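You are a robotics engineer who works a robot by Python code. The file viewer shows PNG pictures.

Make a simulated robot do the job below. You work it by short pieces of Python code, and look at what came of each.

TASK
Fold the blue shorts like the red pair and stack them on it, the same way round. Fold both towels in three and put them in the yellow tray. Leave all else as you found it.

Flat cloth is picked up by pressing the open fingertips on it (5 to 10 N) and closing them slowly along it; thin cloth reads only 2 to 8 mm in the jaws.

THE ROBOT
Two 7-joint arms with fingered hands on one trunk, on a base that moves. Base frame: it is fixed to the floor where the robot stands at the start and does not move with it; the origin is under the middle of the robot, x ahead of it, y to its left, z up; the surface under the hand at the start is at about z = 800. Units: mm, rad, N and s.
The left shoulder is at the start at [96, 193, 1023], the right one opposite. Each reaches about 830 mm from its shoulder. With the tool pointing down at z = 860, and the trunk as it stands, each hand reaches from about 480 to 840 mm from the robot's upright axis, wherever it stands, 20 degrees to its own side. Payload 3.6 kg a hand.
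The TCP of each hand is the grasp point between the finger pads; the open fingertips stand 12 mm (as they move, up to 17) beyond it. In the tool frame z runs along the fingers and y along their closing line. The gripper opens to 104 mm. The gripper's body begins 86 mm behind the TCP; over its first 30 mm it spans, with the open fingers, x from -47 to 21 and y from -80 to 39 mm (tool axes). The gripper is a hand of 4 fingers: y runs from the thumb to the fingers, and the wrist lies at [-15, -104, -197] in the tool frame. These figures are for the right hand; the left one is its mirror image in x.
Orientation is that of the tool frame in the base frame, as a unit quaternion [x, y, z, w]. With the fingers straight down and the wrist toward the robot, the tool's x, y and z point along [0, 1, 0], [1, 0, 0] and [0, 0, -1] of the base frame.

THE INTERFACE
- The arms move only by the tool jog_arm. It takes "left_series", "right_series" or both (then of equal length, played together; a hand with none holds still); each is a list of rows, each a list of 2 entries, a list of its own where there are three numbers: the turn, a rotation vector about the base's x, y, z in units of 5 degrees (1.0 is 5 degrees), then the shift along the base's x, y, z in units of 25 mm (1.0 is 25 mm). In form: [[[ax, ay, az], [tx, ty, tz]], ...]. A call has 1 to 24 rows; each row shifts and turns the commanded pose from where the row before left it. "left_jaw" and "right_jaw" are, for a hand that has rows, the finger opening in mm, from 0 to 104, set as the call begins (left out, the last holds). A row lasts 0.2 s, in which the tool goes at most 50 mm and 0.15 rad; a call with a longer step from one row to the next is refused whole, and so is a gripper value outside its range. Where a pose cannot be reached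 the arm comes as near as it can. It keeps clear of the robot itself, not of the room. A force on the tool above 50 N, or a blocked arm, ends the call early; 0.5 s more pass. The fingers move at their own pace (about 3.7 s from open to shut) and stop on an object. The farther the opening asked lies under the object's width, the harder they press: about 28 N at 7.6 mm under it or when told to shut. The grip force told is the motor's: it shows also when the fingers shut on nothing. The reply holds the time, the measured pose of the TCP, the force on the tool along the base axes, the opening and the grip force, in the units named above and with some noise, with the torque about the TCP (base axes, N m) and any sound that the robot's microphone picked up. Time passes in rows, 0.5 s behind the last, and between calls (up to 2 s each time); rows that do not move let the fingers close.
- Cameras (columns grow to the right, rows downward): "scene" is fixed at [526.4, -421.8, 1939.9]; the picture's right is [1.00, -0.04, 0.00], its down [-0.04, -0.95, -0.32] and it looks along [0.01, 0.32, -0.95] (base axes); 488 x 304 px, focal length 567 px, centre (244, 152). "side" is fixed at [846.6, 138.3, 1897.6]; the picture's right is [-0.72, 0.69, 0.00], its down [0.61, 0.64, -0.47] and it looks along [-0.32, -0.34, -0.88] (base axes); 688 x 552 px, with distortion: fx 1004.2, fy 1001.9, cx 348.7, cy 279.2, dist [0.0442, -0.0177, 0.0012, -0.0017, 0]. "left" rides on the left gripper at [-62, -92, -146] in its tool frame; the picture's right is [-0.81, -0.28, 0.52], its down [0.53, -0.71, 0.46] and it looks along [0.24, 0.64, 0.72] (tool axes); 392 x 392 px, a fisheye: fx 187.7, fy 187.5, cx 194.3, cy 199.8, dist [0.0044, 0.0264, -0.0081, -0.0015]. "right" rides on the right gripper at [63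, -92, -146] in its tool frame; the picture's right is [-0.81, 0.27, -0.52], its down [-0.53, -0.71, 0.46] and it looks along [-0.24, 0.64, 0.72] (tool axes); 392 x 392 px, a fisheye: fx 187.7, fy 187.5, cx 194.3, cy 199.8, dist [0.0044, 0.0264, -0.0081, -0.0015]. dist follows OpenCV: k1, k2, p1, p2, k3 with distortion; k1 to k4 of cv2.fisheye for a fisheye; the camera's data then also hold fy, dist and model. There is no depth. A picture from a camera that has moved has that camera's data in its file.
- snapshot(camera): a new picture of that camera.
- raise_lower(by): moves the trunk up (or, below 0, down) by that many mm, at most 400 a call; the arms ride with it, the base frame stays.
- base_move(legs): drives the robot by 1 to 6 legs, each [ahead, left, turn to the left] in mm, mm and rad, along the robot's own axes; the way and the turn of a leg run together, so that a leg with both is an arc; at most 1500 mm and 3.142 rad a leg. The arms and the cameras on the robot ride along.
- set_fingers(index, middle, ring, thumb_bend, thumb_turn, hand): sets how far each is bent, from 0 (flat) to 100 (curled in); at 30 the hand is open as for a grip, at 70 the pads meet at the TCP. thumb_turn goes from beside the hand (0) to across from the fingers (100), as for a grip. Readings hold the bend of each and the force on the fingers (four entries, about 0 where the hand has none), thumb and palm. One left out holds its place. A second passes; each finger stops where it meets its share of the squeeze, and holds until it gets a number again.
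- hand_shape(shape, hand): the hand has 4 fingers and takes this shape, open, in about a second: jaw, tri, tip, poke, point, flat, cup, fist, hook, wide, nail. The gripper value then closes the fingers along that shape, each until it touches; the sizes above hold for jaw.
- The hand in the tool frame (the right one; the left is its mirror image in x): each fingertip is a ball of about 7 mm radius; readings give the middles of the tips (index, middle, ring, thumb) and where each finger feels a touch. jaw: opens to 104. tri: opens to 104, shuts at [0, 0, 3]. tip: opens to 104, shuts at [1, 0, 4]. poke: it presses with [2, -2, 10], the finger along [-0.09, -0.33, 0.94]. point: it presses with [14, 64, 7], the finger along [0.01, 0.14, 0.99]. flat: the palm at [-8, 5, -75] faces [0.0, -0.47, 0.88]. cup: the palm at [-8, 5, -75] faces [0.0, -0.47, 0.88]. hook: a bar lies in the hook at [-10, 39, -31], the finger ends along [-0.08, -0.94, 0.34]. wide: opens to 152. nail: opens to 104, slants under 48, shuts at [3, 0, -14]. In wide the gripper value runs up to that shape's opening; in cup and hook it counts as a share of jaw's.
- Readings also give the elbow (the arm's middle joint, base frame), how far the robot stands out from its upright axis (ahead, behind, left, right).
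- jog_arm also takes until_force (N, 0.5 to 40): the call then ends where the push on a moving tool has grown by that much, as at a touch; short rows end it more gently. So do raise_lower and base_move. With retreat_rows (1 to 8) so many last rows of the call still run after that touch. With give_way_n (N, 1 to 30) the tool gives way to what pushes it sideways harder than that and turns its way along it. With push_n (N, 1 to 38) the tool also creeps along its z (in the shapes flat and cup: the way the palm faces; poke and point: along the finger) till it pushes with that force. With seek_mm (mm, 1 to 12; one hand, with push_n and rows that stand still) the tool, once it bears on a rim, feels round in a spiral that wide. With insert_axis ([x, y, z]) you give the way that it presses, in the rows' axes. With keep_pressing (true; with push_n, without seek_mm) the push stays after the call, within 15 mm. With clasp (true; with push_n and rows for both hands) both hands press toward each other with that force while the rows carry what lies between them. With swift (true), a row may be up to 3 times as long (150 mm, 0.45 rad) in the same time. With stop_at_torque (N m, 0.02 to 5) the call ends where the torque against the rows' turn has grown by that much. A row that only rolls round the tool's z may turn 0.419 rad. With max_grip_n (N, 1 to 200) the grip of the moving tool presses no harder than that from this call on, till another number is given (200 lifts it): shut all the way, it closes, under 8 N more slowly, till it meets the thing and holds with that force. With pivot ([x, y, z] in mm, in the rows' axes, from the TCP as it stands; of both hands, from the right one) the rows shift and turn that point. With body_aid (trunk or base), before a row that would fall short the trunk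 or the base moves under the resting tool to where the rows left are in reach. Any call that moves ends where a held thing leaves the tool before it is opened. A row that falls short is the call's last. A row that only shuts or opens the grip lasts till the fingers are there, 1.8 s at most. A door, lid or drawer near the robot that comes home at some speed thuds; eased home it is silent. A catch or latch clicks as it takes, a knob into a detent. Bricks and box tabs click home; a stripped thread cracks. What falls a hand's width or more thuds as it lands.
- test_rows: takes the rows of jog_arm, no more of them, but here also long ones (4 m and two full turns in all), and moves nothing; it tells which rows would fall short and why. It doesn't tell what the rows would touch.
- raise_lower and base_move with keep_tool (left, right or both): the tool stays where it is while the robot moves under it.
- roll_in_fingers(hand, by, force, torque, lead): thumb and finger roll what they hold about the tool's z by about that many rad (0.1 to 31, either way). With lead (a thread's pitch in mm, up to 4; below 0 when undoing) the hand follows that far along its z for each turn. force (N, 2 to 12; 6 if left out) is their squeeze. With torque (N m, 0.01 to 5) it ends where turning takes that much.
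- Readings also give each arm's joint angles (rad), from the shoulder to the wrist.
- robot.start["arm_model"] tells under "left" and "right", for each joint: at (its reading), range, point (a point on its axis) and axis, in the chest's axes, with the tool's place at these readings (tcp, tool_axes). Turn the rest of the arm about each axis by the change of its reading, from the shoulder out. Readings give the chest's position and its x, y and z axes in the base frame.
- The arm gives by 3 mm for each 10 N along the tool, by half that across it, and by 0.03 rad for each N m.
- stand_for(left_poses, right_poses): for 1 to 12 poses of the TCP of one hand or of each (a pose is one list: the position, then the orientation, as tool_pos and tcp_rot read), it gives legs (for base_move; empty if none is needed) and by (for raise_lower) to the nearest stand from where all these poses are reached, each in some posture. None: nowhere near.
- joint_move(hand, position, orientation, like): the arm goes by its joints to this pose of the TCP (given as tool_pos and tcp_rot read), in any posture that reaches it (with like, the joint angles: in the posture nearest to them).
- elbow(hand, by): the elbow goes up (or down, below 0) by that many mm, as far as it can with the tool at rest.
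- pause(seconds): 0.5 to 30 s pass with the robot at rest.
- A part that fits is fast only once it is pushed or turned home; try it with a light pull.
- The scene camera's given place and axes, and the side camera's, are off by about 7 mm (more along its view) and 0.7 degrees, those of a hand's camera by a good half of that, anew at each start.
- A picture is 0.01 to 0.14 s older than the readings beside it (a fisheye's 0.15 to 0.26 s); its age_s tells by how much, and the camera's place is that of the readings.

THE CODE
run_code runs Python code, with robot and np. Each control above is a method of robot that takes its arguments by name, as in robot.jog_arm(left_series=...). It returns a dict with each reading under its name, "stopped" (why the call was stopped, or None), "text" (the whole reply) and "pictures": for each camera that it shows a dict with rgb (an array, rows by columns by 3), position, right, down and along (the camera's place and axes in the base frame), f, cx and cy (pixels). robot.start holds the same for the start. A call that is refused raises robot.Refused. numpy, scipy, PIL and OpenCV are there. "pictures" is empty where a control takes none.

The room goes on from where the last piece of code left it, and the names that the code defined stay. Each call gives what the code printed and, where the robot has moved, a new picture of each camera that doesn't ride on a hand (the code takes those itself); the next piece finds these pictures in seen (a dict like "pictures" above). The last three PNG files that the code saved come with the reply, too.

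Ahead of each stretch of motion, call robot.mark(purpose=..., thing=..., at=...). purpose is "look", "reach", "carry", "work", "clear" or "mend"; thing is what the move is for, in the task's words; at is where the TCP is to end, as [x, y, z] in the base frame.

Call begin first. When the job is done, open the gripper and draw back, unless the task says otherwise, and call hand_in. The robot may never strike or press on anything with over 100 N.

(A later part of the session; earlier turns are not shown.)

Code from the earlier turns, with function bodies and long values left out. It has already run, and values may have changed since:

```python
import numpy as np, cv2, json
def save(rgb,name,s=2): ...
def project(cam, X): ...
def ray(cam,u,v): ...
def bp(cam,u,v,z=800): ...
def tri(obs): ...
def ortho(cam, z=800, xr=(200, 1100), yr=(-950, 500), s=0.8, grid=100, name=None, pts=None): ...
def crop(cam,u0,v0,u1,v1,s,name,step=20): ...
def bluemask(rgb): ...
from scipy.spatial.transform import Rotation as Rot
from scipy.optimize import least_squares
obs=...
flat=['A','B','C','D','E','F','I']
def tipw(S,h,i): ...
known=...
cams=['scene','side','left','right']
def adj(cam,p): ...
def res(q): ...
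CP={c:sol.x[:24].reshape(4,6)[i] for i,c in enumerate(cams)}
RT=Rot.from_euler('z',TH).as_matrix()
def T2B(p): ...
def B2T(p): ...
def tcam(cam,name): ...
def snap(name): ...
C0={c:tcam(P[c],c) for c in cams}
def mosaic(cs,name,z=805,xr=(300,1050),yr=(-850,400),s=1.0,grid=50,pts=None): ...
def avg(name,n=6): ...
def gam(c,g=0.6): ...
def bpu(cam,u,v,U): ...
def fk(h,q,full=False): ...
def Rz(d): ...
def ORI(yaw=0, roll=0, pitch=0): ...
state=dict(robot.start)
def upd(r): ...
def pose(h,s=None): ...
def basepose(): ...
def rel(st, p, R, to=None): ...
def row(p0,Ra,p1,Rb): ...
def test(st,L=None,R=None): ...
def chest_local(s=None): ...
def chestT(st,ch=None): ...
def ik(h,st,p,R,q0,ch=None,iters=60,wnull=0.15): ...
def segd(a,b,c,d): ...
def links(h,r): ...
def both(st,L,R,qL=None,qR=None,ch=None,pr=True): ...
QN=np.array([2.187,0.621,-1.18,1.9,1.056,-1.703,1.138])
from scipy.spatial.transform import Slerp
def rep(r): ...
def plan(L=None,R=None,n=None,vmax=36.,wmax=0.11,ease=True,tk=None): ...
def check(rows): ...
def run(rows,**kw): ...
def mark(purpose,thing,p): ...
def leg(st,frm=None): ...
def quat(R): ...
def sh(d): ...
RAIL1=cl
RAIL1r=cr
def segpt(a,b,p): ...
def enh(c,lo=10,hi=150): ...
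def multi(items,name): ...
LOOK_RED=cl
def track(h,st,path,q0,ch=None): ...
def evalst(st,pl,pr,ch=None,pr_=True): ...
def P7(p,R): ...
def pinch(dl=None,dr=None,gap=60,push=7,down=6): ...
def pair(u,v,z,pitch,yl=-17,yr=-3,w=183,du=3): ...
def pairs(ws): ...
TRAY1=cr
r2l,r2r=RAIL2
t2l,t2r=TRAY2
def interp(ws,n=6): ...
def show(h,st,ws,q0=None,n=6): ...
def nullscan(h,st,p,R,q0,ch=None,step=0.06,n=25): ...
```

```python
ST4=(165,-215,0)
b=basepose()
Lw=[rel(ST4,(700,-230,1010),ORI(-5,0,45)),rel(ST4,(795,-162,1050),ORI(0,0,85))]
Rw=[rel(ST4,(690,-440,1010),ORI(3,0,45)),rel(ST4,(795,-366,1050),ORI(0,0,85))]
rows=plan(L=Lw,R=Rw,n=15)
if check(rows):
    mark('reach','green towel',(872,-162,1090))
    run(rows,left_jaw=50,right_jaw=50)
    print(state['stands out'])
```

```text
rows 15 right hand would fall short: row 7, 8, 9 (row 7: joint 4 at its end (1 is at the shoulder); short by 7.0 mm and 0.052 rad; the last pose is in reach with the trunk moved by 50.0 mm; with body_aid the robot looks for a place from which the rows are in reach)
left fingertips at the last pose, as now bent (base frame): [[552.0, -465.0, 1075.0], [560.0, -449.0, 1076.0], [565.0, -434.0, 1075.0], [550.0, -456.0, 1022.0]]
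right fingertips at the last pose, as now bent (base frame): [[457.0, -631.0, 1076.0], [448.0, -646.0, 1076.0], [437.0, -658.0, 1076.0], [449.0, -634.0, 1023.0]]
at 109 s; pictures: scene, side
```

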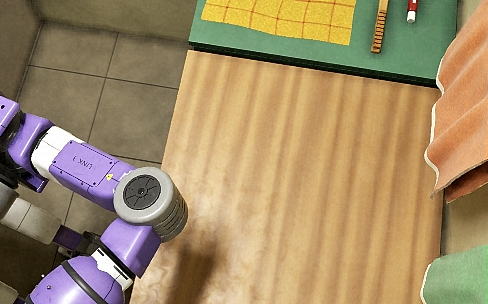

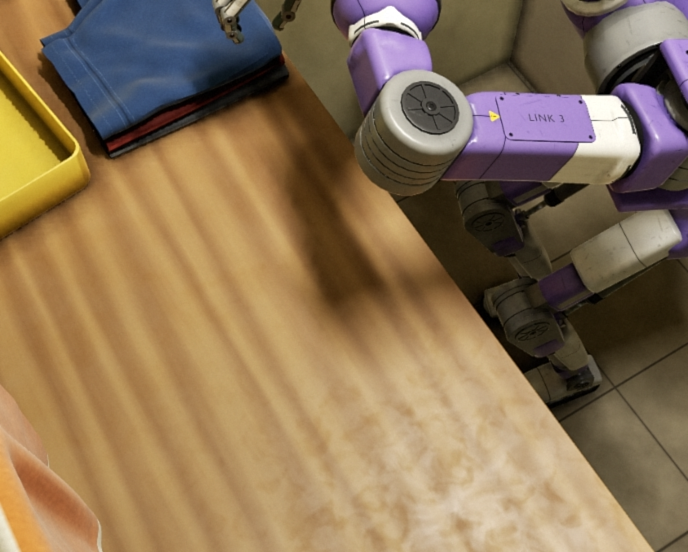

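```python
Lw=[rel(ST4,(730,-240,1015),ORI(-5,0,38)),rel(ST4,(800,-162,1050),ORI(0,0,85))]
Rw=[rel(ST4,(735,-460,1015),ORI(3,0,38)),rel(ST4,(800,-366,1050),ORI(0,0,85))]
rows=plan(L=Lw,R=Rw,n=17)
if check(rows):
    mark('reach','green towel',(872,-162,1090))
    run(rows,left_jaw=50,right_jaw=50)
    print(state['stands out'])
    for h in ('left','right'): print(rel(basepose(),B2T(state[h+'_elbow']),np.eye(3),to=ST4)[0])
```

```text
rows 17 ok
t 113.1 stopped None base [  17.  -191.7  -17.2]
 l p [ 638.2 -328.7 1048.9] ypr(-17,0,85) F [-0.1  2.3 -1.8] gap 49.6 grip 0.0 ff [0.1, 0.0, 0.1, 0.1, 0.0, 0.1] el [ 469.   20. 1057.] q [ 2.38  0.56 -1.96  2.04 -0.57 -1.65  1.91]
 r p [ 579.1 -523.9 1049.8] ypr(-17,0,85) F [ 0.4 -2.4  1.6] gap 48.9 grip 0.0 ff [0.0, 0.0, 0.1, 0.0, 0.0, 0.0] el [ 164. -640.  856.] q [ 1.39  0.73 -0.77  2.12 -0.83 -0.92  1.43]
[660.0, 290.0, 400.0, 460.0]
[ 533.68349524  121.05066632 1057.        ]
[ 438.24310512 -599.2639399   856.1       ]
at 113 s; pictures: scene, side
```

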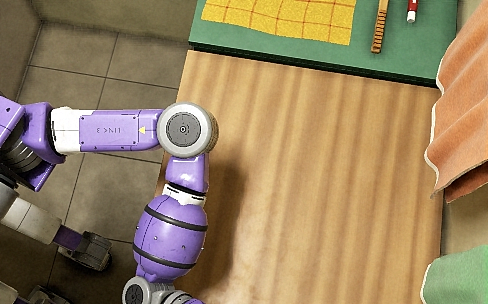

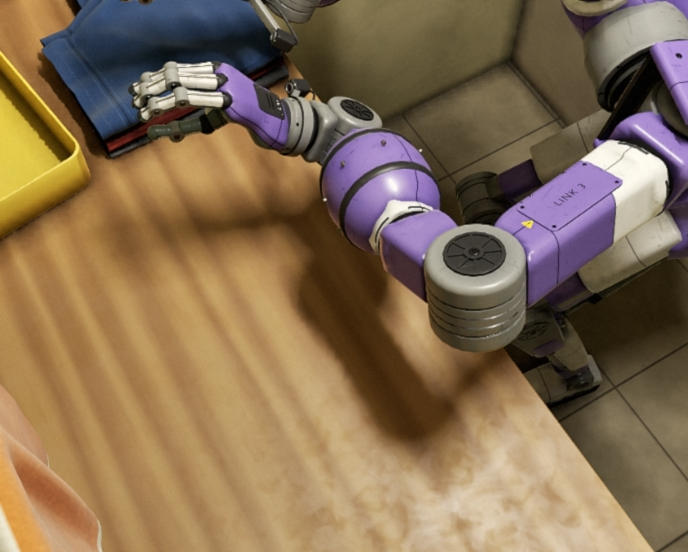

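```python
rep(robot.elbow(hand='right',by=200))
e=rel(basepose(),B2T(state['right_elbow']),np.eye(3),to=ST4)[0]; print(e)
if e[2]>1000 and e[1]>-735:
    rep(robot.base_move(legs=[leg(ST4)]))
    cl=avg('left',6); cr=avg('right',6)
    save(gam(cl,0.85)['rgb'],'a.png',2.5); save(gam(cr,0.85)['rgb'],'b.png',2.5)
```

```text
t 115.2 stopped None base [  17.  -191.7  -17.2]
 l p [ 639.  -328.9 1049. ] ypr(-17,0,85) F [-0.1  2.1 -1.7] gap 49.6 grip 0.0 ff [0.0, 0.1, 0.0, 0.0, 0.0, 0.1] el [ 469.   20. 1059.] q [ 2.38  0.56 -1.97  2.04 -0.57 -1.65  1.92]
 r p [ 578.9 -524.3 1049.8] ypr(-17,0,85) F [ 0.4 -1.9  1.4] gap 48.9 grip 0.0 ff [0.1, 0.1, 0.1, 0.0, 0.0, 0.0] el [ 192. -677. 1061.] q [ 2.44  0.86 -2.06  2.12 -0.67 -1.48  2.05]
[ 475.51944429 -626.38357371 1061.        ]
t 116.9 stopped None base [ 164.6 -214.6   -0.5]
 l p [ 803.7 -163.8 1048.9] ypr(-1,0,85) F [-0.9  2.4 -2. ] gap 49.6 grip 0.0 ff [0.1, 0.0, 0.0, 0.0, 0.0, 0.0] el [ 539.  120. 1058.] q [ 2.37  0.56 -1.97  2.04 -0.58 -1.65  1.92]
 r p [ 803.1 -367.6 1049.7] ypr(-0,0,85) F [ 1.2 -1.8  1.5] gap 48.9 grip 0.0 ff [0.0, 0.0, 0.0, 0.0, 0.0, 0.1] el [ 477. -627. 1061.] q [ 2.44  0.86 -2.06  2.12 -0.67 -1.48  2.05]
at 117 s; pictures: scene, side, a.png, b.png
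```

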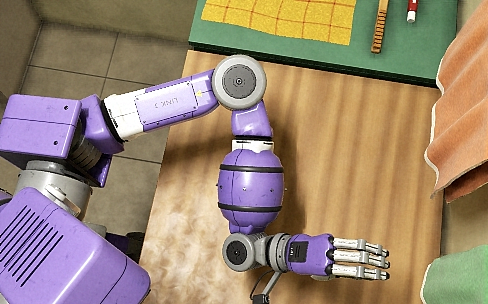

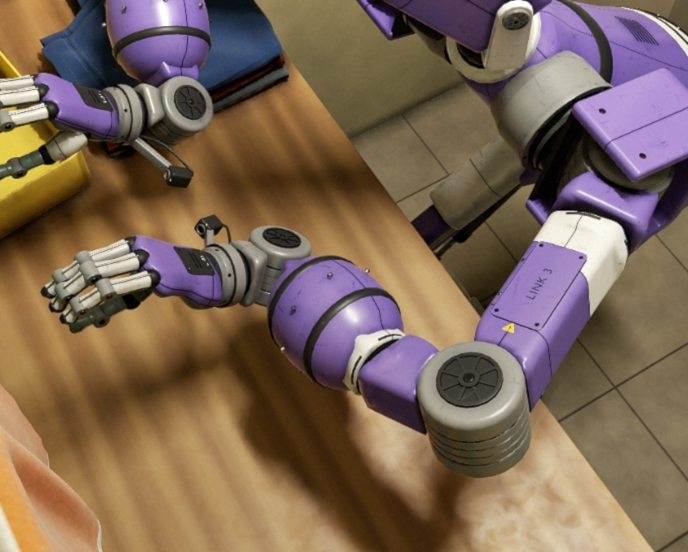

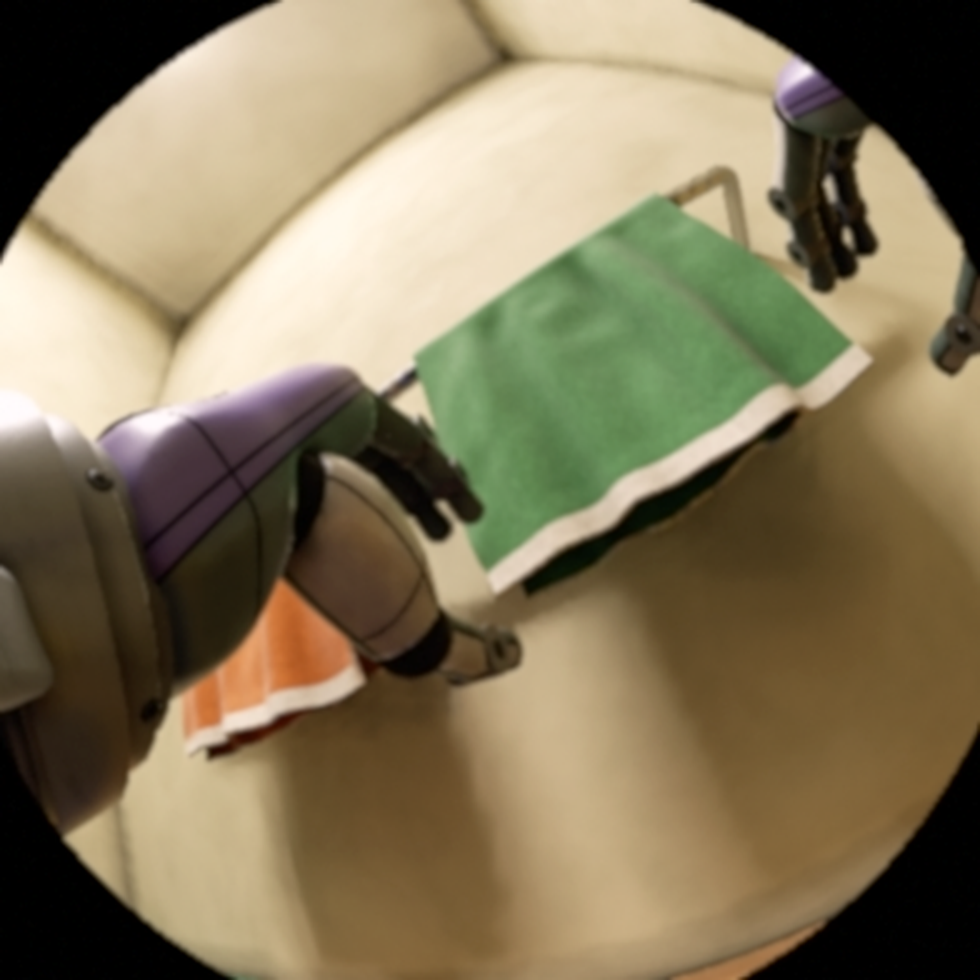

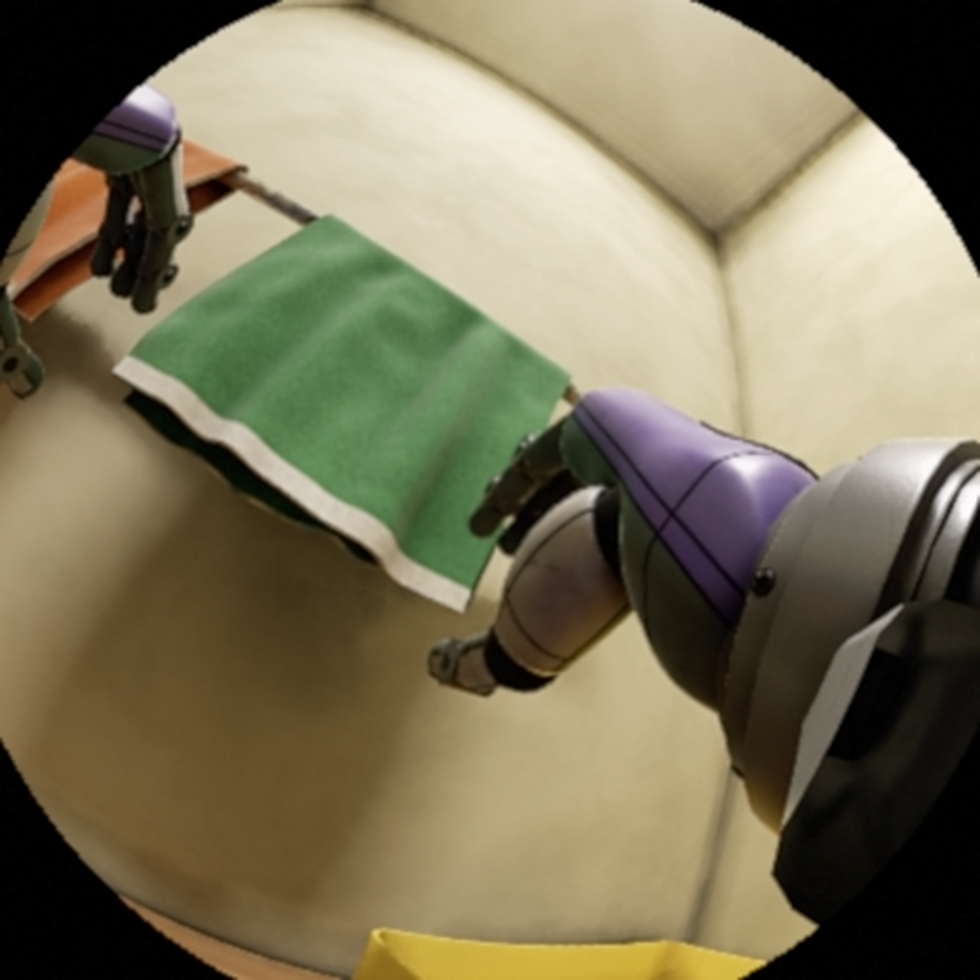

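```python
G1=(cl,cr)
crop(gam(cl,0.6),185,125,360,250,7,'a.png',10)
crop(gam(cr,0.6),35,130,210,255,7,'b.png',10)
print('front BL',tri([(cl,198,238),(cr,44.5,149)]),'front BR',tri([(cl,350,143),(cr,186,245)]),'back BL',tri([(cl,211,238.5),(cr,49,160)]))
```

```text
front BL (array([ 888.4, -137.3, 1077.8]), array([0.8, 0.8])) front BR (array([ 866.7, -388.2, 1062.5]), array([1.6, 1.6])) back BL (array([ 896.9, -152.5, 1071.1]), array([1.2, 1.2]))
at 117 s; pictures: a.png, b.png
```

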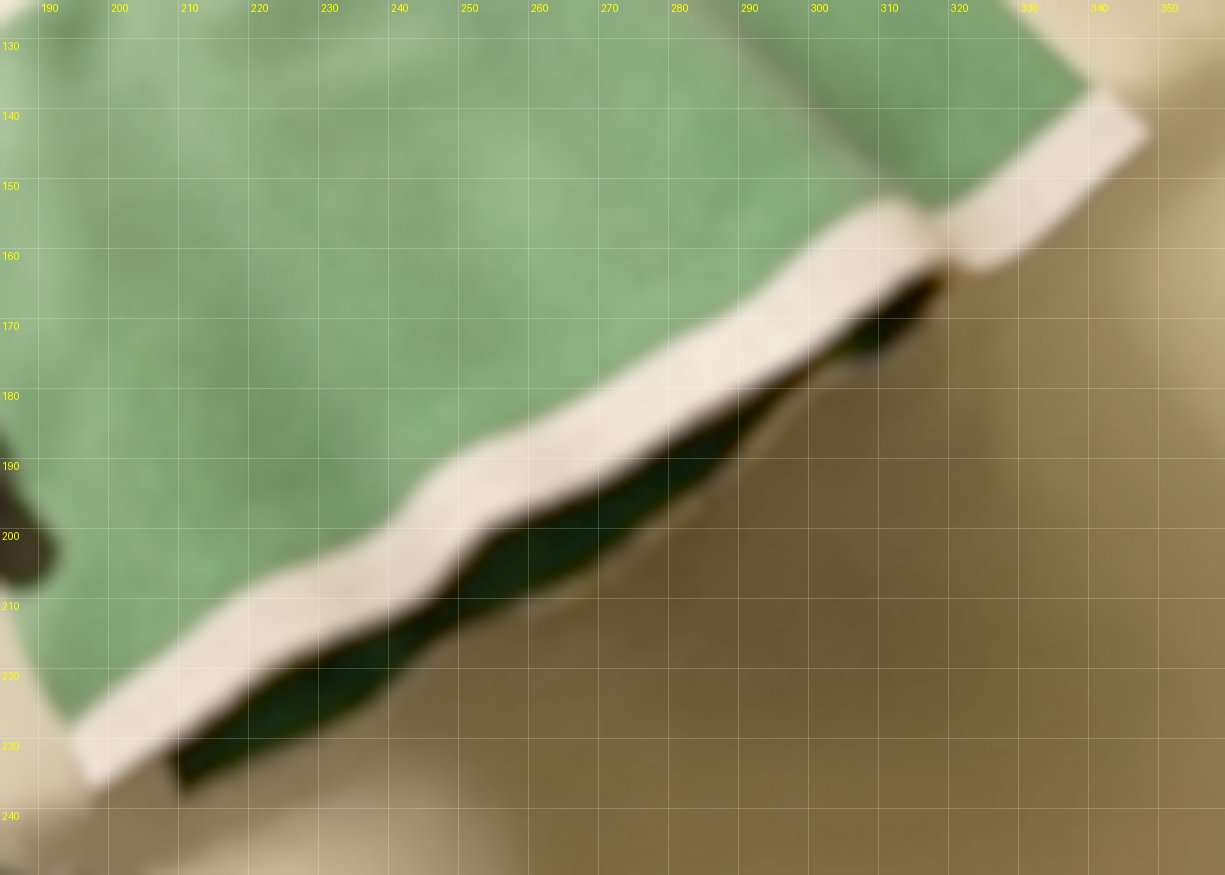

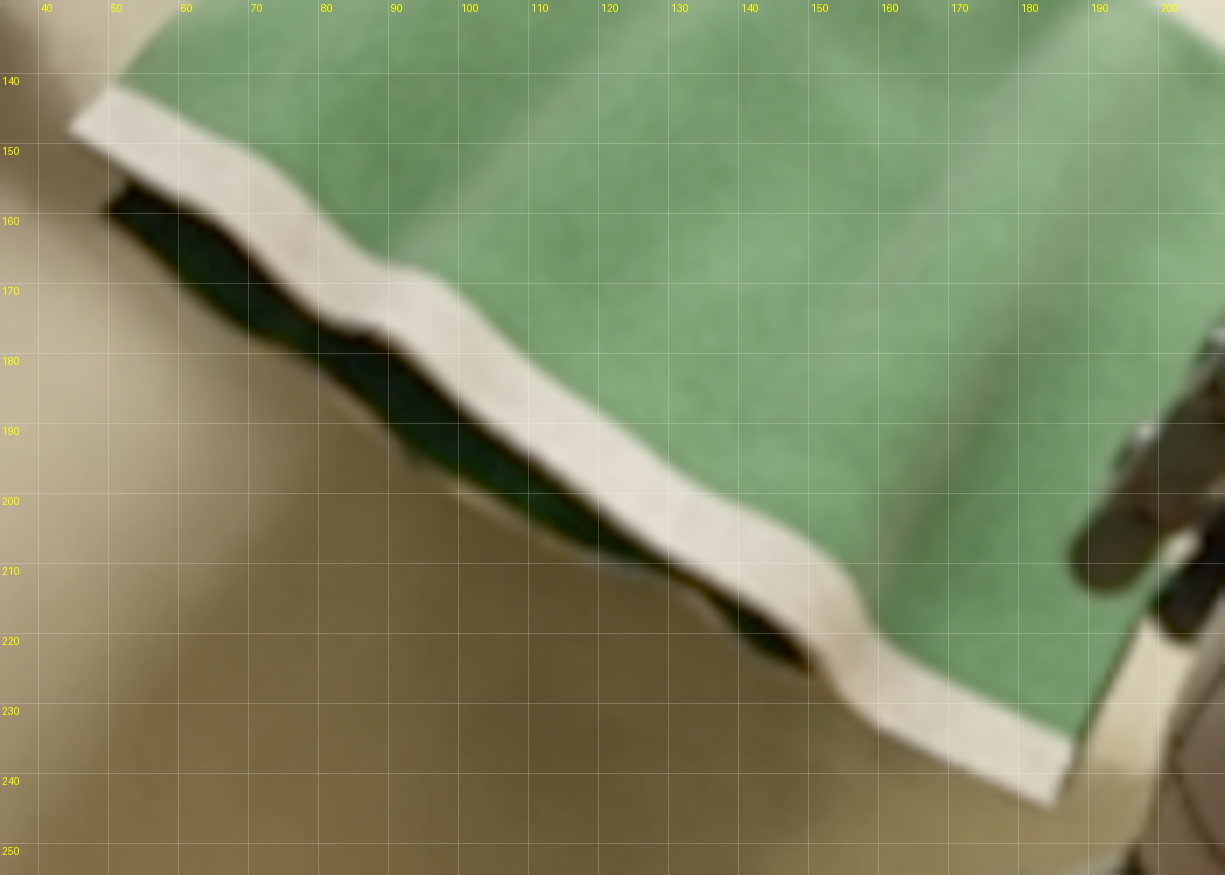

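```python
G1l,G1r=G1
V={'r2r':(r2r,'right'),'r2l':(r2l,'left'),'R1r':(RAIL1r,'right'),'R1l':(RAIL1,'left'),'G1l':(G1l,'left'),'G1r':(G1r,'right'),'t2r':(t2r,'right'),'t2l':(t2l,'left'),'T1':(TRAY1,'right'),'LR':(LOOK_RED,'left')}
for c in cams: V[c]=(C0[c],c)
OB={k:dict(v) for k,v in obs.items() if k not in('orC','greyNL','redNL')}
OB['gBL']={'r2r':(123,146),'r2l':(198,184),'R1r':(273,127),'G1l':(197.7,237.7),'G1r':(44.3,148),'right':(263.5,68.5)}
OB['gBR']={'r2l':(286.5,125),'right':(323.3,138.5),'t2r':(144,45.5),'G1l':(349,143.3),'G1r':(185,244.7),'T1':(124,57)}
OB['gbBL']={'G1l':(210.7,238),'G1r':(48.8,159.7),'R1r':(276,130)}
OB['gTL']={'r2r':(193,53),'r2l':(133,93),'G1l':(165.5,142),'G1r':(130.5,85)}
OB['gTR']={'r2r':(290,132),'r2l':(231,31),'G1l':(262,77.5),'G1r':(228,150)}
OB['oBR']={'r2r':(83.5,124.5),'R1r':(158,132),'scene':(430.5,198),'right':(231.2,46.5),'G1l':(146.5,272)}
OB['oBL']={'left':(133,45),'right':(168,3),'G1l':(76,302),'R1r':(14,140)}
OB['railend']={'r2r':(304,157),'r2l':(256,28),'G1l':(290,68.5),'T1':(202,16)}
OB['tNL']={'side':(76,147),'t2r':(105,128.5),'r2r':(187,326),'T1':(72,135)}
nm=list(OB); X0=np.array([tri([(V[k][0],*uv) for k,uv in OB[n].items()])[0] for n in nm])
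def res2(q,detail=False):
    cp=dict(zip(cams,q[:24].reshape(4,6))); X=q[24:-1].reshape(-1,3); z0=q[-1]; r=[]
    C={k:adj(c,cp[t]) for k,(c,t) in V.items()}
    for i,c in enumerate(cams):
        k=1 if i<2 else .6; tot=cp[c]+CP[c]
        r+=list(tot[:3]/(np.array([4,4,7])*k))+list(tot[3:]/(0.009*k))
    for j,n in enumerate(nm):
        for k,uv in OB[n].items():
            e=project(C[k],X[j])-uv; r+=list(e/(0.6 if len(n)==1 else 1.5 if n in('gTL','gTR','railend','tNL') else 0.8))
            if detail and np.abs(e).max()>1.3: print(n,k,e.round(1))
        if n in flat: r.append((X[j,2]-z0)/0.7)
    for Xk,c,uv in known: r+=list((project(C[c],B2T(Xk))-uv)/(1.5 if c=='scene' else 3))
    r.append((z0-803)/1.5)
    return np.array(r)
sol=least_squares(res2,np.r_[np.zeros(24),X0.ravel(),803],x_scale='jac',loss='soft_l1')
res2(sol.x,True); print(sol.cost,sol.x[-1])
D2=dict(zip(cams,sol.x[:24].reshape(4,6)))
for c in cams: print(c,D2[c][:3].round(1),np.degrees(D2[c][3:]).round(2),'total',(D2[c]+CP[c])[:3].round(1),np.degrees((D2[c]+CP[c])[3:]).round(2))
for n,x in zip(nm,sol.x[24:-1].reshape(-1,3)): print(n,x.round(1))
```

```text
gTL G1r [1.9 1.1]
oBR G1l [-1.3  0.2]
oBL right [0.2 1.4]
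tNL side [1.3 1. ]
tNL r2r [ 1.9 -0.6]
29.815189024516773 802.6589730202986
scene [ 0.   1.9 -7.4] [0.09 0.04 0.16] total [  2.    2.1 -15.9] [0.08 0.91 0.74]
side [-0.7  0.2 -4.9] [-0.03  0.03  0.12] total [ 0.2 -0.2 -6.1] [-0.56  0.23 -0.44]
left [-0.7 -0.5  0.3] [-0.17 -0.07  0.18] total [3.5 2.9 0.4] [-0.52  0.16  0.32]
right [-0.9 -0.4 -1.2] [-0.34  0.14  0.03] total [ 1.8 -2.  -5.9] [-0.34 -0.07 -0.01]
A [447.4 246.9 802.6]
B [445.2 -38.2 802.5]
C [ 445.3 -106.1  802.6]
D [ 444.3 -390.3  802.8]
E [634.6 -73.8 802.4]
F [863.2 -73.8 802.9]
G [923.9 116.2 817.1]
H [886.1 121.9 805.7]
I [638.7 212.8 802.6]
gBL [ 881.2 -140.  1075.8]
gBR [ 877.  -391.3 1066.2]
gbBL [ 899.7 -149.9 1071.9]
gTL [ 884.  -147.9 1312.3]
gTR [ 886.7 -409.2 1316.7]
oBR [ 879.7  -32.7 1065.6]
oBL [ 883.1  221.4 1075.3]
railend [ 897.3 -484.5 1302.8]
tNL [ 706.2 -460.2  871.2]
at 117 s; pictures: none, as the robot has not moved
```

```python
def recal(c,t): return adj(c,D2[t])
G1l,G1r=recal(G1l,'left'),recal(G1r,'right'); r2l_,r2r_=recal(r2l,'left'),recal(r2r,'right')
for c in cams: CP[c]=CP[c]+D2[c]
def curve_on(cam,px,zf):
    out=[]
    for u,v in px:
        z=1072
        for i in range(4): p=bp(cam,u,v,z); z=zf(p[1])
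        out.append(p.round())
    return np.array(out)
zf=lambda v:1076+(v+140)*10/251; zb=lambda v:1072-(v+150)*9/260
print('front L',curve_on(G1l,[(197.7,237.7),(210,229.5),(222,220.5),(235,215),(245,210),(254,200.5),(270,193),(290,180.5),(305,171),(318,162),(326,163),(338,153.5),(349,143.3)],zf).tolist())
print('front R',curve_on(G1r,[(44.3,148),(55,155.5),(65,161.5),(80,175),(90,178),(110,195),(130,209.5),(148,222),(158,232.5),(170,238.5),(185,244.7)],zf).tolist())
print('back L',curve_on(G1l,[(210.7,238),(222,232.5),(236,225),(247,215),(262,209),(285,195),(302,177.5),(310,175.5),(318,166)],zb).tolist())
print('back R',curve_on(G1r,[(48.8,159.7),(60,169),(70,177),(80,181),(95,194),(115,207),(130,212),(145,224)],zb).tolist())
print('front from above',curve_on(r2r_,[(123,146),(135,155),(145,161.5),(153,165.5),(165,177),(180,190),(190,198)],zf).tolist(),curve_on(r2l_,[(198,184),(210,176.5),(219,170),(224,164.5),(240,155),(258,145),(269,139),(271,133.5),(286.5,125)],zf).tolist())
cn=avg('scene',4); print('scene',curve_on(cn,[(430,264),(424,277),(421,290),(421,297),(424,303)],zf).tolist())
```

```text
front L [[884.0, -138.0, 1076.0], [880.0, -161.0, 1075.0], [873.0, -182.0, 1074.0], [878.0, -200.0, 1074.0], [880.0, -215.0, 1073.0], [869.0, -232.0, 1072.0], [874.0, -255.0, 1071.0], [874.0, -286.0, 1070.0], [874.0, -310.0, 1069.0], [872.0, -332.0, 1068.0], [889.0, -348.0, 1068.0], [885.0, -371.0, 1067.0], [877.0, -393.0, 1066.0]]
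front R [[882.0, -140.0, 1076.0], [879.0, -165.0, 1075.0], [874.0, -187.0, 1074.0], [879.0, -215.0, 1073.0], [867.0, -233.0, 1072.0], [874.0, -268.0, 1071.0], [876.0, -300.0, 1070.0], [877.0, -330.0, 1068.0], [890.0, -351.0, 1068.0], [885.0, -369.0, 1067.0], [876.0, -390.0, 1066.0]]
back L [[899.0, -151.0, 1072.0], [904.0, -168.0, 1073.0], [909.0, -191.0, 1073.0], [901.0, -213.0, 1074.0], [913.0, -236.0, 1075.0], [920.0, -278.0, 1076.0], [904.0, -311.0, 1078.0], [916.0, -327.0, 1078.0], [906.0, -344.0, 1079.0]]
back R [[898.0, -151.0, 1072.0], [904.0, -174.0, 1073.0], [908.0, -194.0, 1074.0], [900.0, -214.0, 1074.0], [912.0, -242.0, 1075.0], [915.0, -278.0, 1076.0], [902.0, -302.0, 1077.0], [914.0, -331.0, 1078.0]]
front from above [[879.0, -140.0, 1076.0], [877.0, -173.0, 1075.0], [881.0, -198.0, 1074.0], [890.0, -217.0, 1073.0], [875.0, -252.0, 1072.0], [864.0, -293.0, 1070.0], [860.0, -319.0, 1069.0]] [[888.0, -140.0, 1076.0], [883.0, -170.0, 1075.0], [885.0, -194.0, 1074.0], [897.0, -212.0, 1073.0], [888.0, -253.0, 1071.0], [874.0, -297.0, 1070.0], [865.0, -324.0, 1069.0], [891.0, -348.0, 1068.0], [878.0, -390.0, 1066.0]]
scene [[881.0, -140.0, 1076.0], [873.0, -161.0, 1075.0], [870.0, -181.0, 1074.0], [871.0, -192.0, 1074.0], [876.0, -200.0, 1074.0]]
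at 117 s; pictures: none, as the robot has not moved
```

```python
def thumb_pose(h,tp,R): return (np.array(tp,float)-R@np.array(state[h+'_fingertips'][3]),R)
def tipT(h,i): p,R=pose(h); return p+R@np.array(state[h+'_fingertips'][i])
def armnow(h):
    pc=B2T(state['chest position']); Rc=RT.T@np.array(state['chest axes']).T
    x,R,pts,_=fk(h,state[h+'_joint angles'],True); return pts@Rc.T+pc
def trayclear(el,wr):
    rim=[np.array([706,-460,871.])+t*np.array([205,30,0.]) for t in np.linspace(0,1,12)]+[np.array([706,-460,871.])+t*np.array([50,-345,0.]) for t in np.linspace(0,1,12)]
    best=1e9
    for t in np.linspace(0,1,21):
        c=el+(wr-el)*t; rad=np.interp(t,[0,0.15,0.3,0.55,0.8,1],[62,45,50,66,48,55])
        best=min(best,min(np.linalg.norm(c-p) for p in rim)-rad)
    return round(best)
Lw=[thumb_pose('left',(855,-165,1038),ORI(0,0,105)),thumb_pose('left',(890,-166,1054),ORI(0,0,120))]
Rw=[thumb_pose('right',(855,-369,1036),ORI(0,0,102)),thumb_pose('right',(893,-372,1052),ORI(0,0,114))]
r=ik('right',basepose(),*Rw[1],state['right_joint angles'],wnull=0); print(r['el'].round(),r['wr'].round(),trayclear(r['el'],r['wr']),trayclear(r['el']-[0,0,60],r['wr']))
rows=plan(L=Lw,R=Rw,n=10)
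if check(rows) and trayclear(r['el']-[0,0,60],r['wr'])>5:
    run(rows)
    W=armnow('right'); print('tray clearance',trayclear(W[3],W[5]),tipT('left',3).round(1),tipT('right',3).round(1))
    cl=avg('left',4); cr=avg('right',4)
    multi([(gam(cl,0.7),(120,170,290,340),4,10),(gam(cr,0.7),(90,170,260,340),4,10)],'a.png')
    save(gam(cl,0.85)['rgb'],'b.png',2.5); save(gam(cr,0.85)['rgb'],'c.png',2.5)
```

```text
[ 534. -556. 1021.] [ 739. -387.  905.] 19 8
rows 10 ok
t 119.3 stopped None base [ 165.  -214.7   -0.4]
 l p [ 870.4 -165.4 1081.3] ypr(0,0,120) F [-1.   2.6 -1.7] gap 49.6 grip 0.0 ff [0.0, 0.1, 0.0, 0.1, 0.1, 0.0] el [ 567.   43. 1004.] q [ 2.18  0.3  -1.99  1.23 -1.13 -1.72  2.31]
 r p [ 876.  -372.  1080.7] ypr(0,0,114) F [-0.3 -1.3  1.7] gap 48.9 grip 0.3 ff [0.0, 0.0, 0.1, 0.0, 0.1, 0.0] el [ 534. -555. 1021.] q [ 2.25  0.58 -2.03  1.41 -1.11 -1.62  2.43]
tray clearance 19 [ 889.4 -166.  1054.4] [ 892.7 -371.6 1051.7]
at 119 s; pictures: scene, side, a.png, b.png, c.png
```

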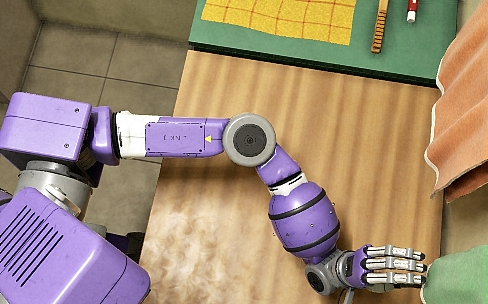

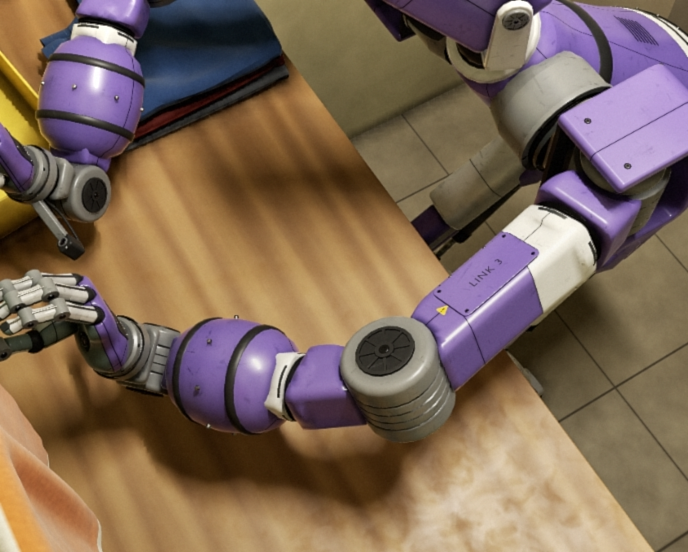

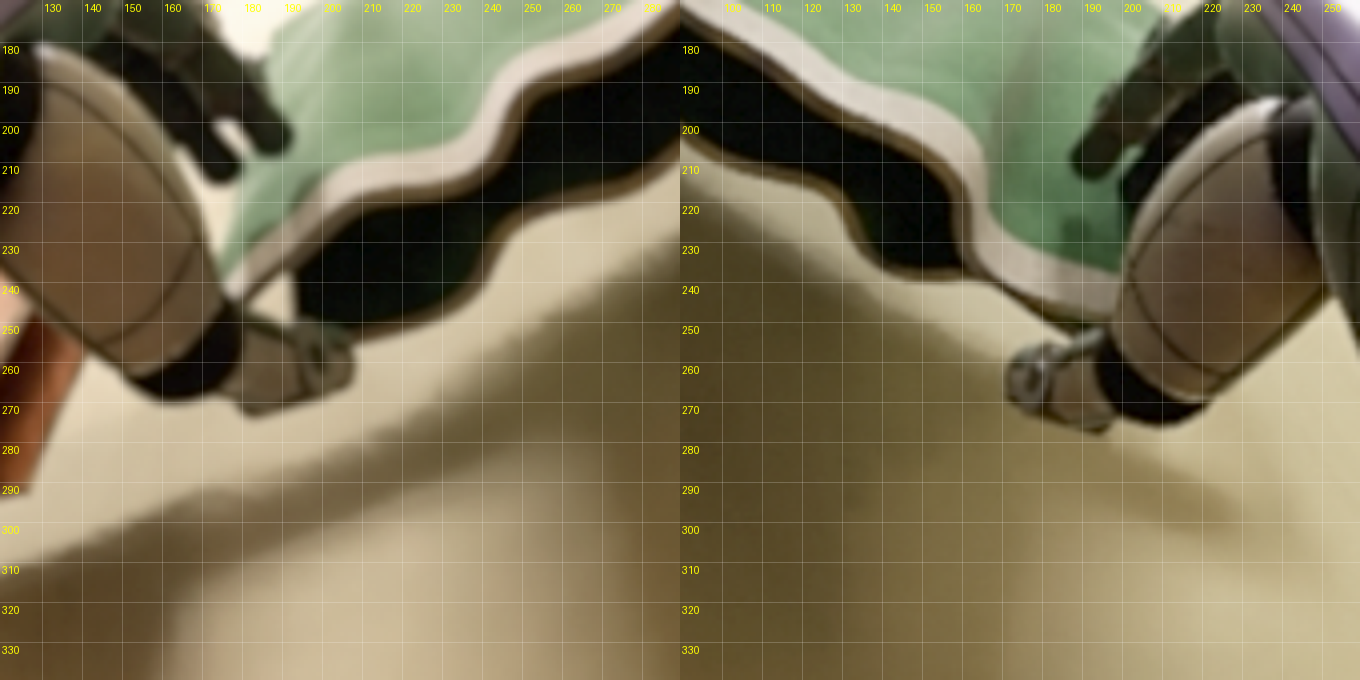

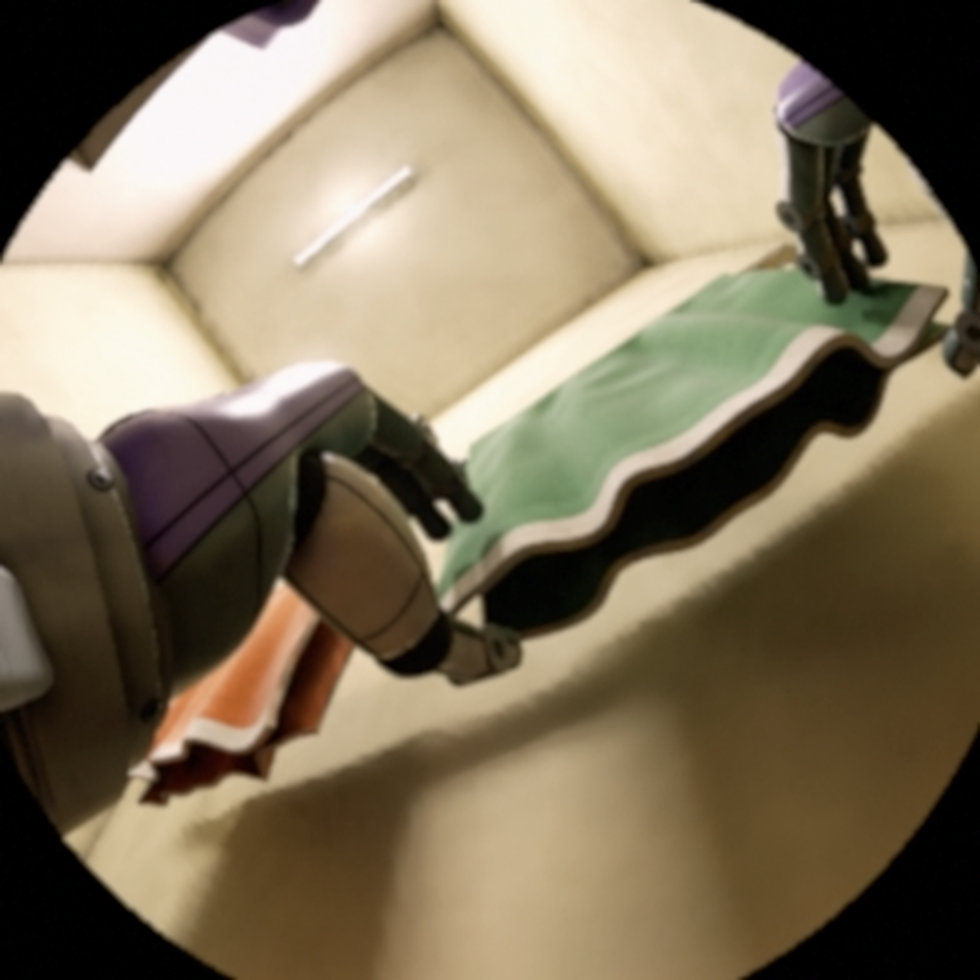

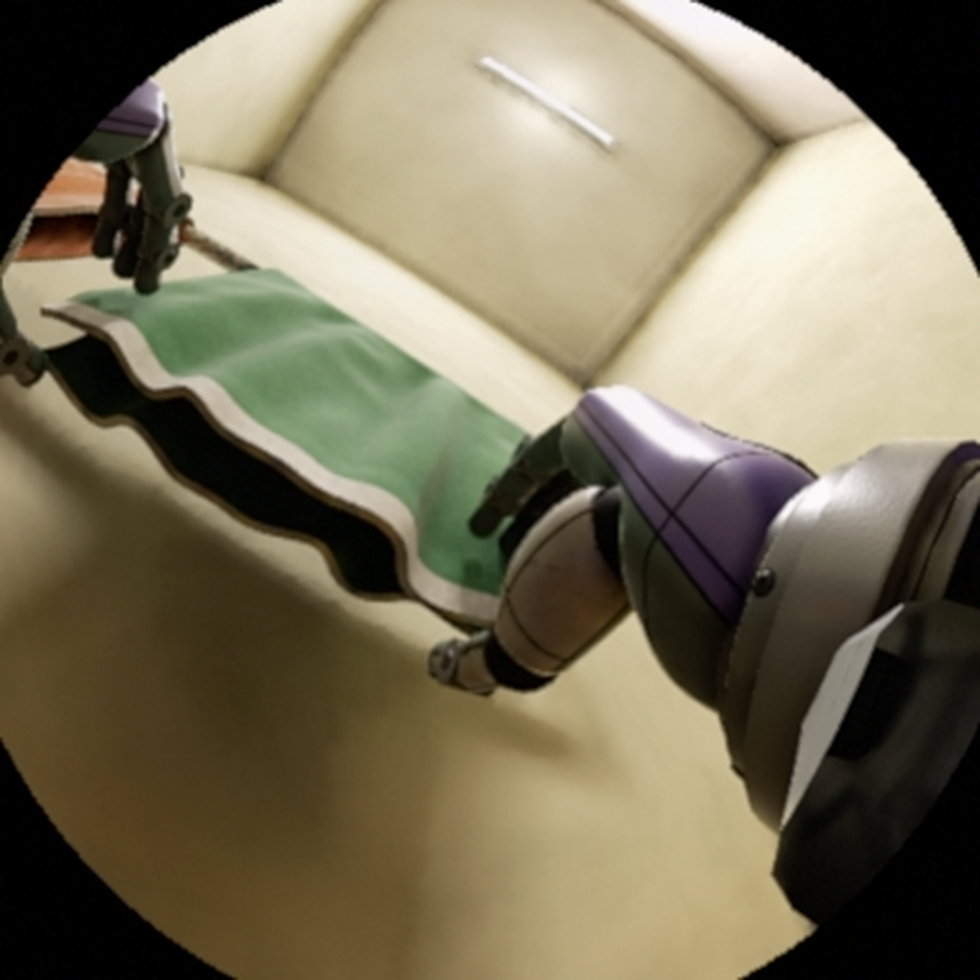

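```python
import inspect
cl=snap('left'); cr=snap('right')
multi([(cl,(0,0,392,392),2,50),(cr,(0,0,392,392),2,50)],'hands.png')
```

```text
at 119 s; pictures: _t.png, hands.png
```

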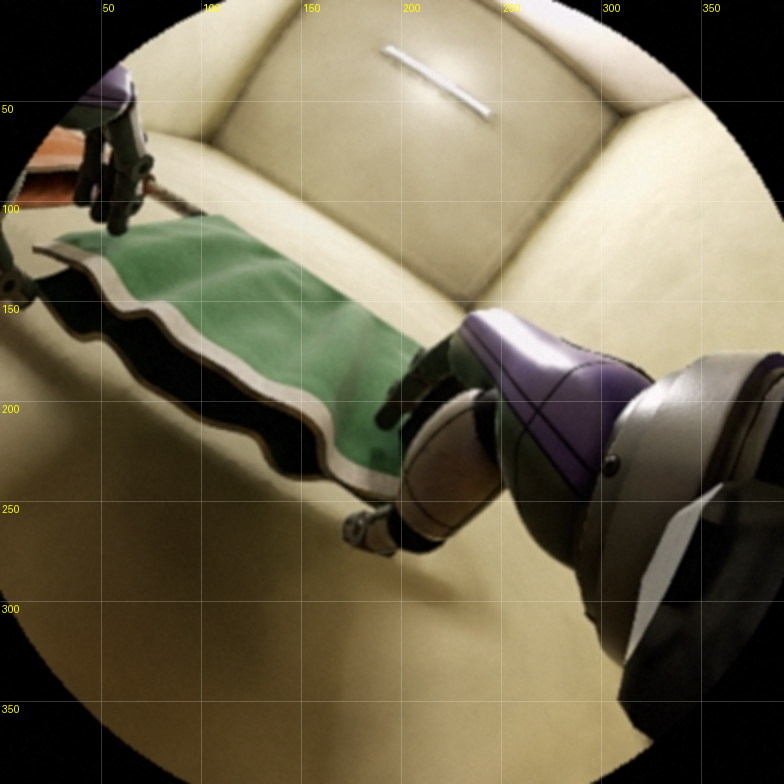

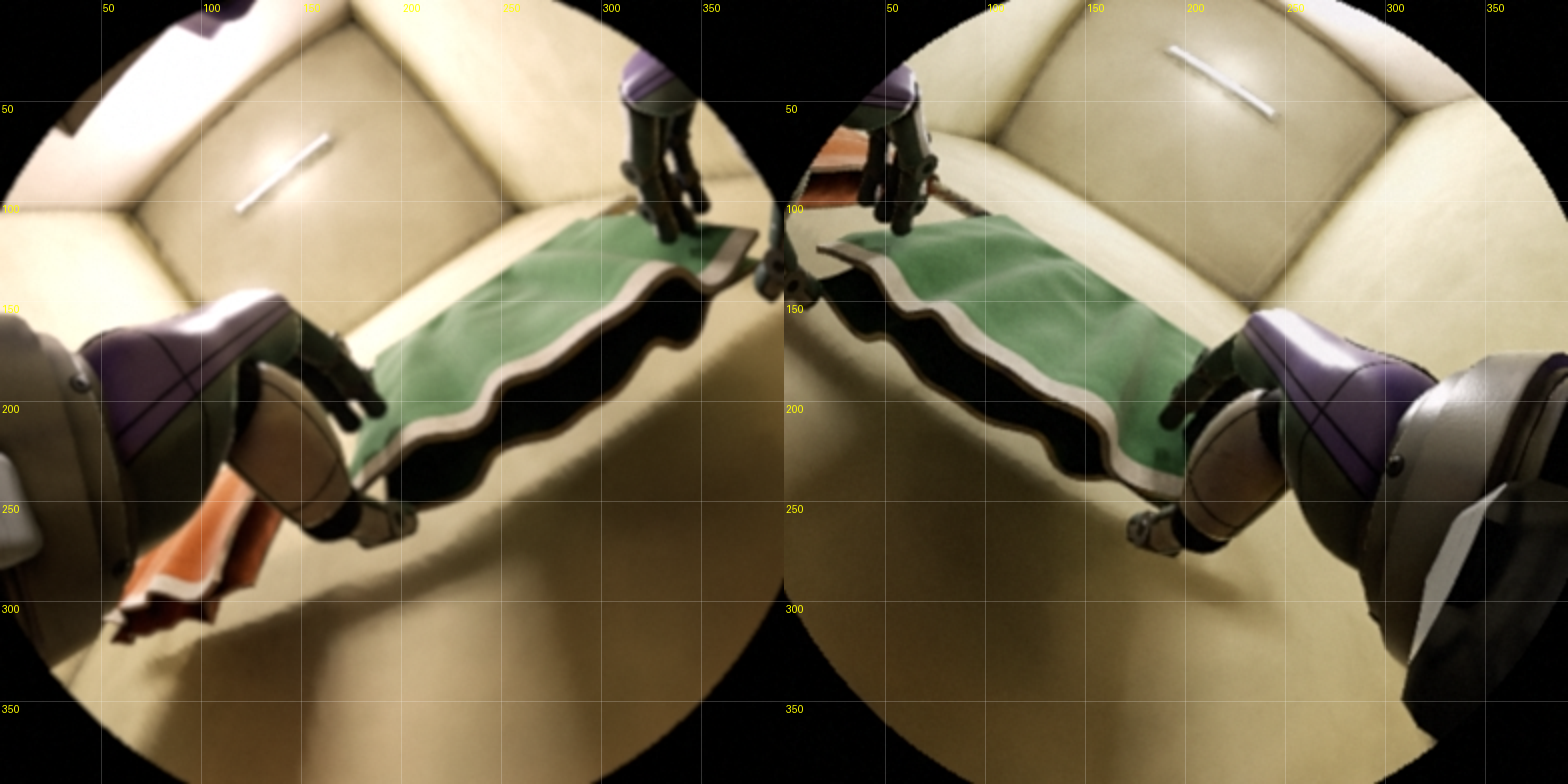

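```python
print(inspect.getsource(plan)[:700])
cl=avg('left',6); cr=avg('right',6)
multi([(gam(cl),(150,190,250,290),7,10),(gam(cr),(130,190,230,290),7,10)],'a.png')
multi([(gam(cl),(292,80,392,190),7,10),(gam(cr),(0,80,100,190),7,10)],'b.png')
for h,c in (('left',cl),('right',cr)):
    print(h,[ (tipT(h,i).round(), project(c,tipT(h,i)).round()) for i in range(4)])
```

```text
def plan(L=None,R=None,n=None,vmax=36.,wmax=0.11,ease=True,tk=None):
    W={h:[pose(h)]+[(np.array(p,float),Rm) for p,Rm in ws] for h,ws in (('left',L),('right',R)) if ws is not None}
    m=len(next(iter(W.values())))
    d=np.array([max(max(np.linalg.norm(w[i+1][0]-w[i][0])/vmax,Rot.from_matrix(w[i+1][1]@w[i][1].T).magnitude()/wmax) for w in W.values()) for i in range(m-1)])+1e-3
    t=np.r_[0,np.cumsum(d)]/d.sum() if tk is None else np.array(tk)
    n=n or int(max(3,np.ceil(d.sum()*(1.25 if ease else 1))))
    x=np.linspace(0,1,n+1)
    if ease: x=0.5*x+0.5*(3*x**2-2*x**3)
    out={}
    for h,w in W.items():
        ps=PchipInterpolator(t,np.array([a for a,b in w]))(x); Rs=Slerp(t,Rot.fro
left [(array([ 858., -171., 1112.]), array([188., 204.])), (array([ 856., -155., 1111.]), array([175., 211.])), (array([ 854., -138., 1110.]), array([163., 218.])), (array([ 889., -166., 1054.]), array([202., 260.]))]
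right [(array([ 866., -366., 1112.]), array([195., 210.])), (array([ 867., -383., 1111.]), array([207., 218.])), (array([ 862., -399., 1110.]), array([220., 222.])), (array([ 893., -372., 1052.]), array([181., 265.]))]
at 119 s; pictures: a.png, _t.png, b.png
```

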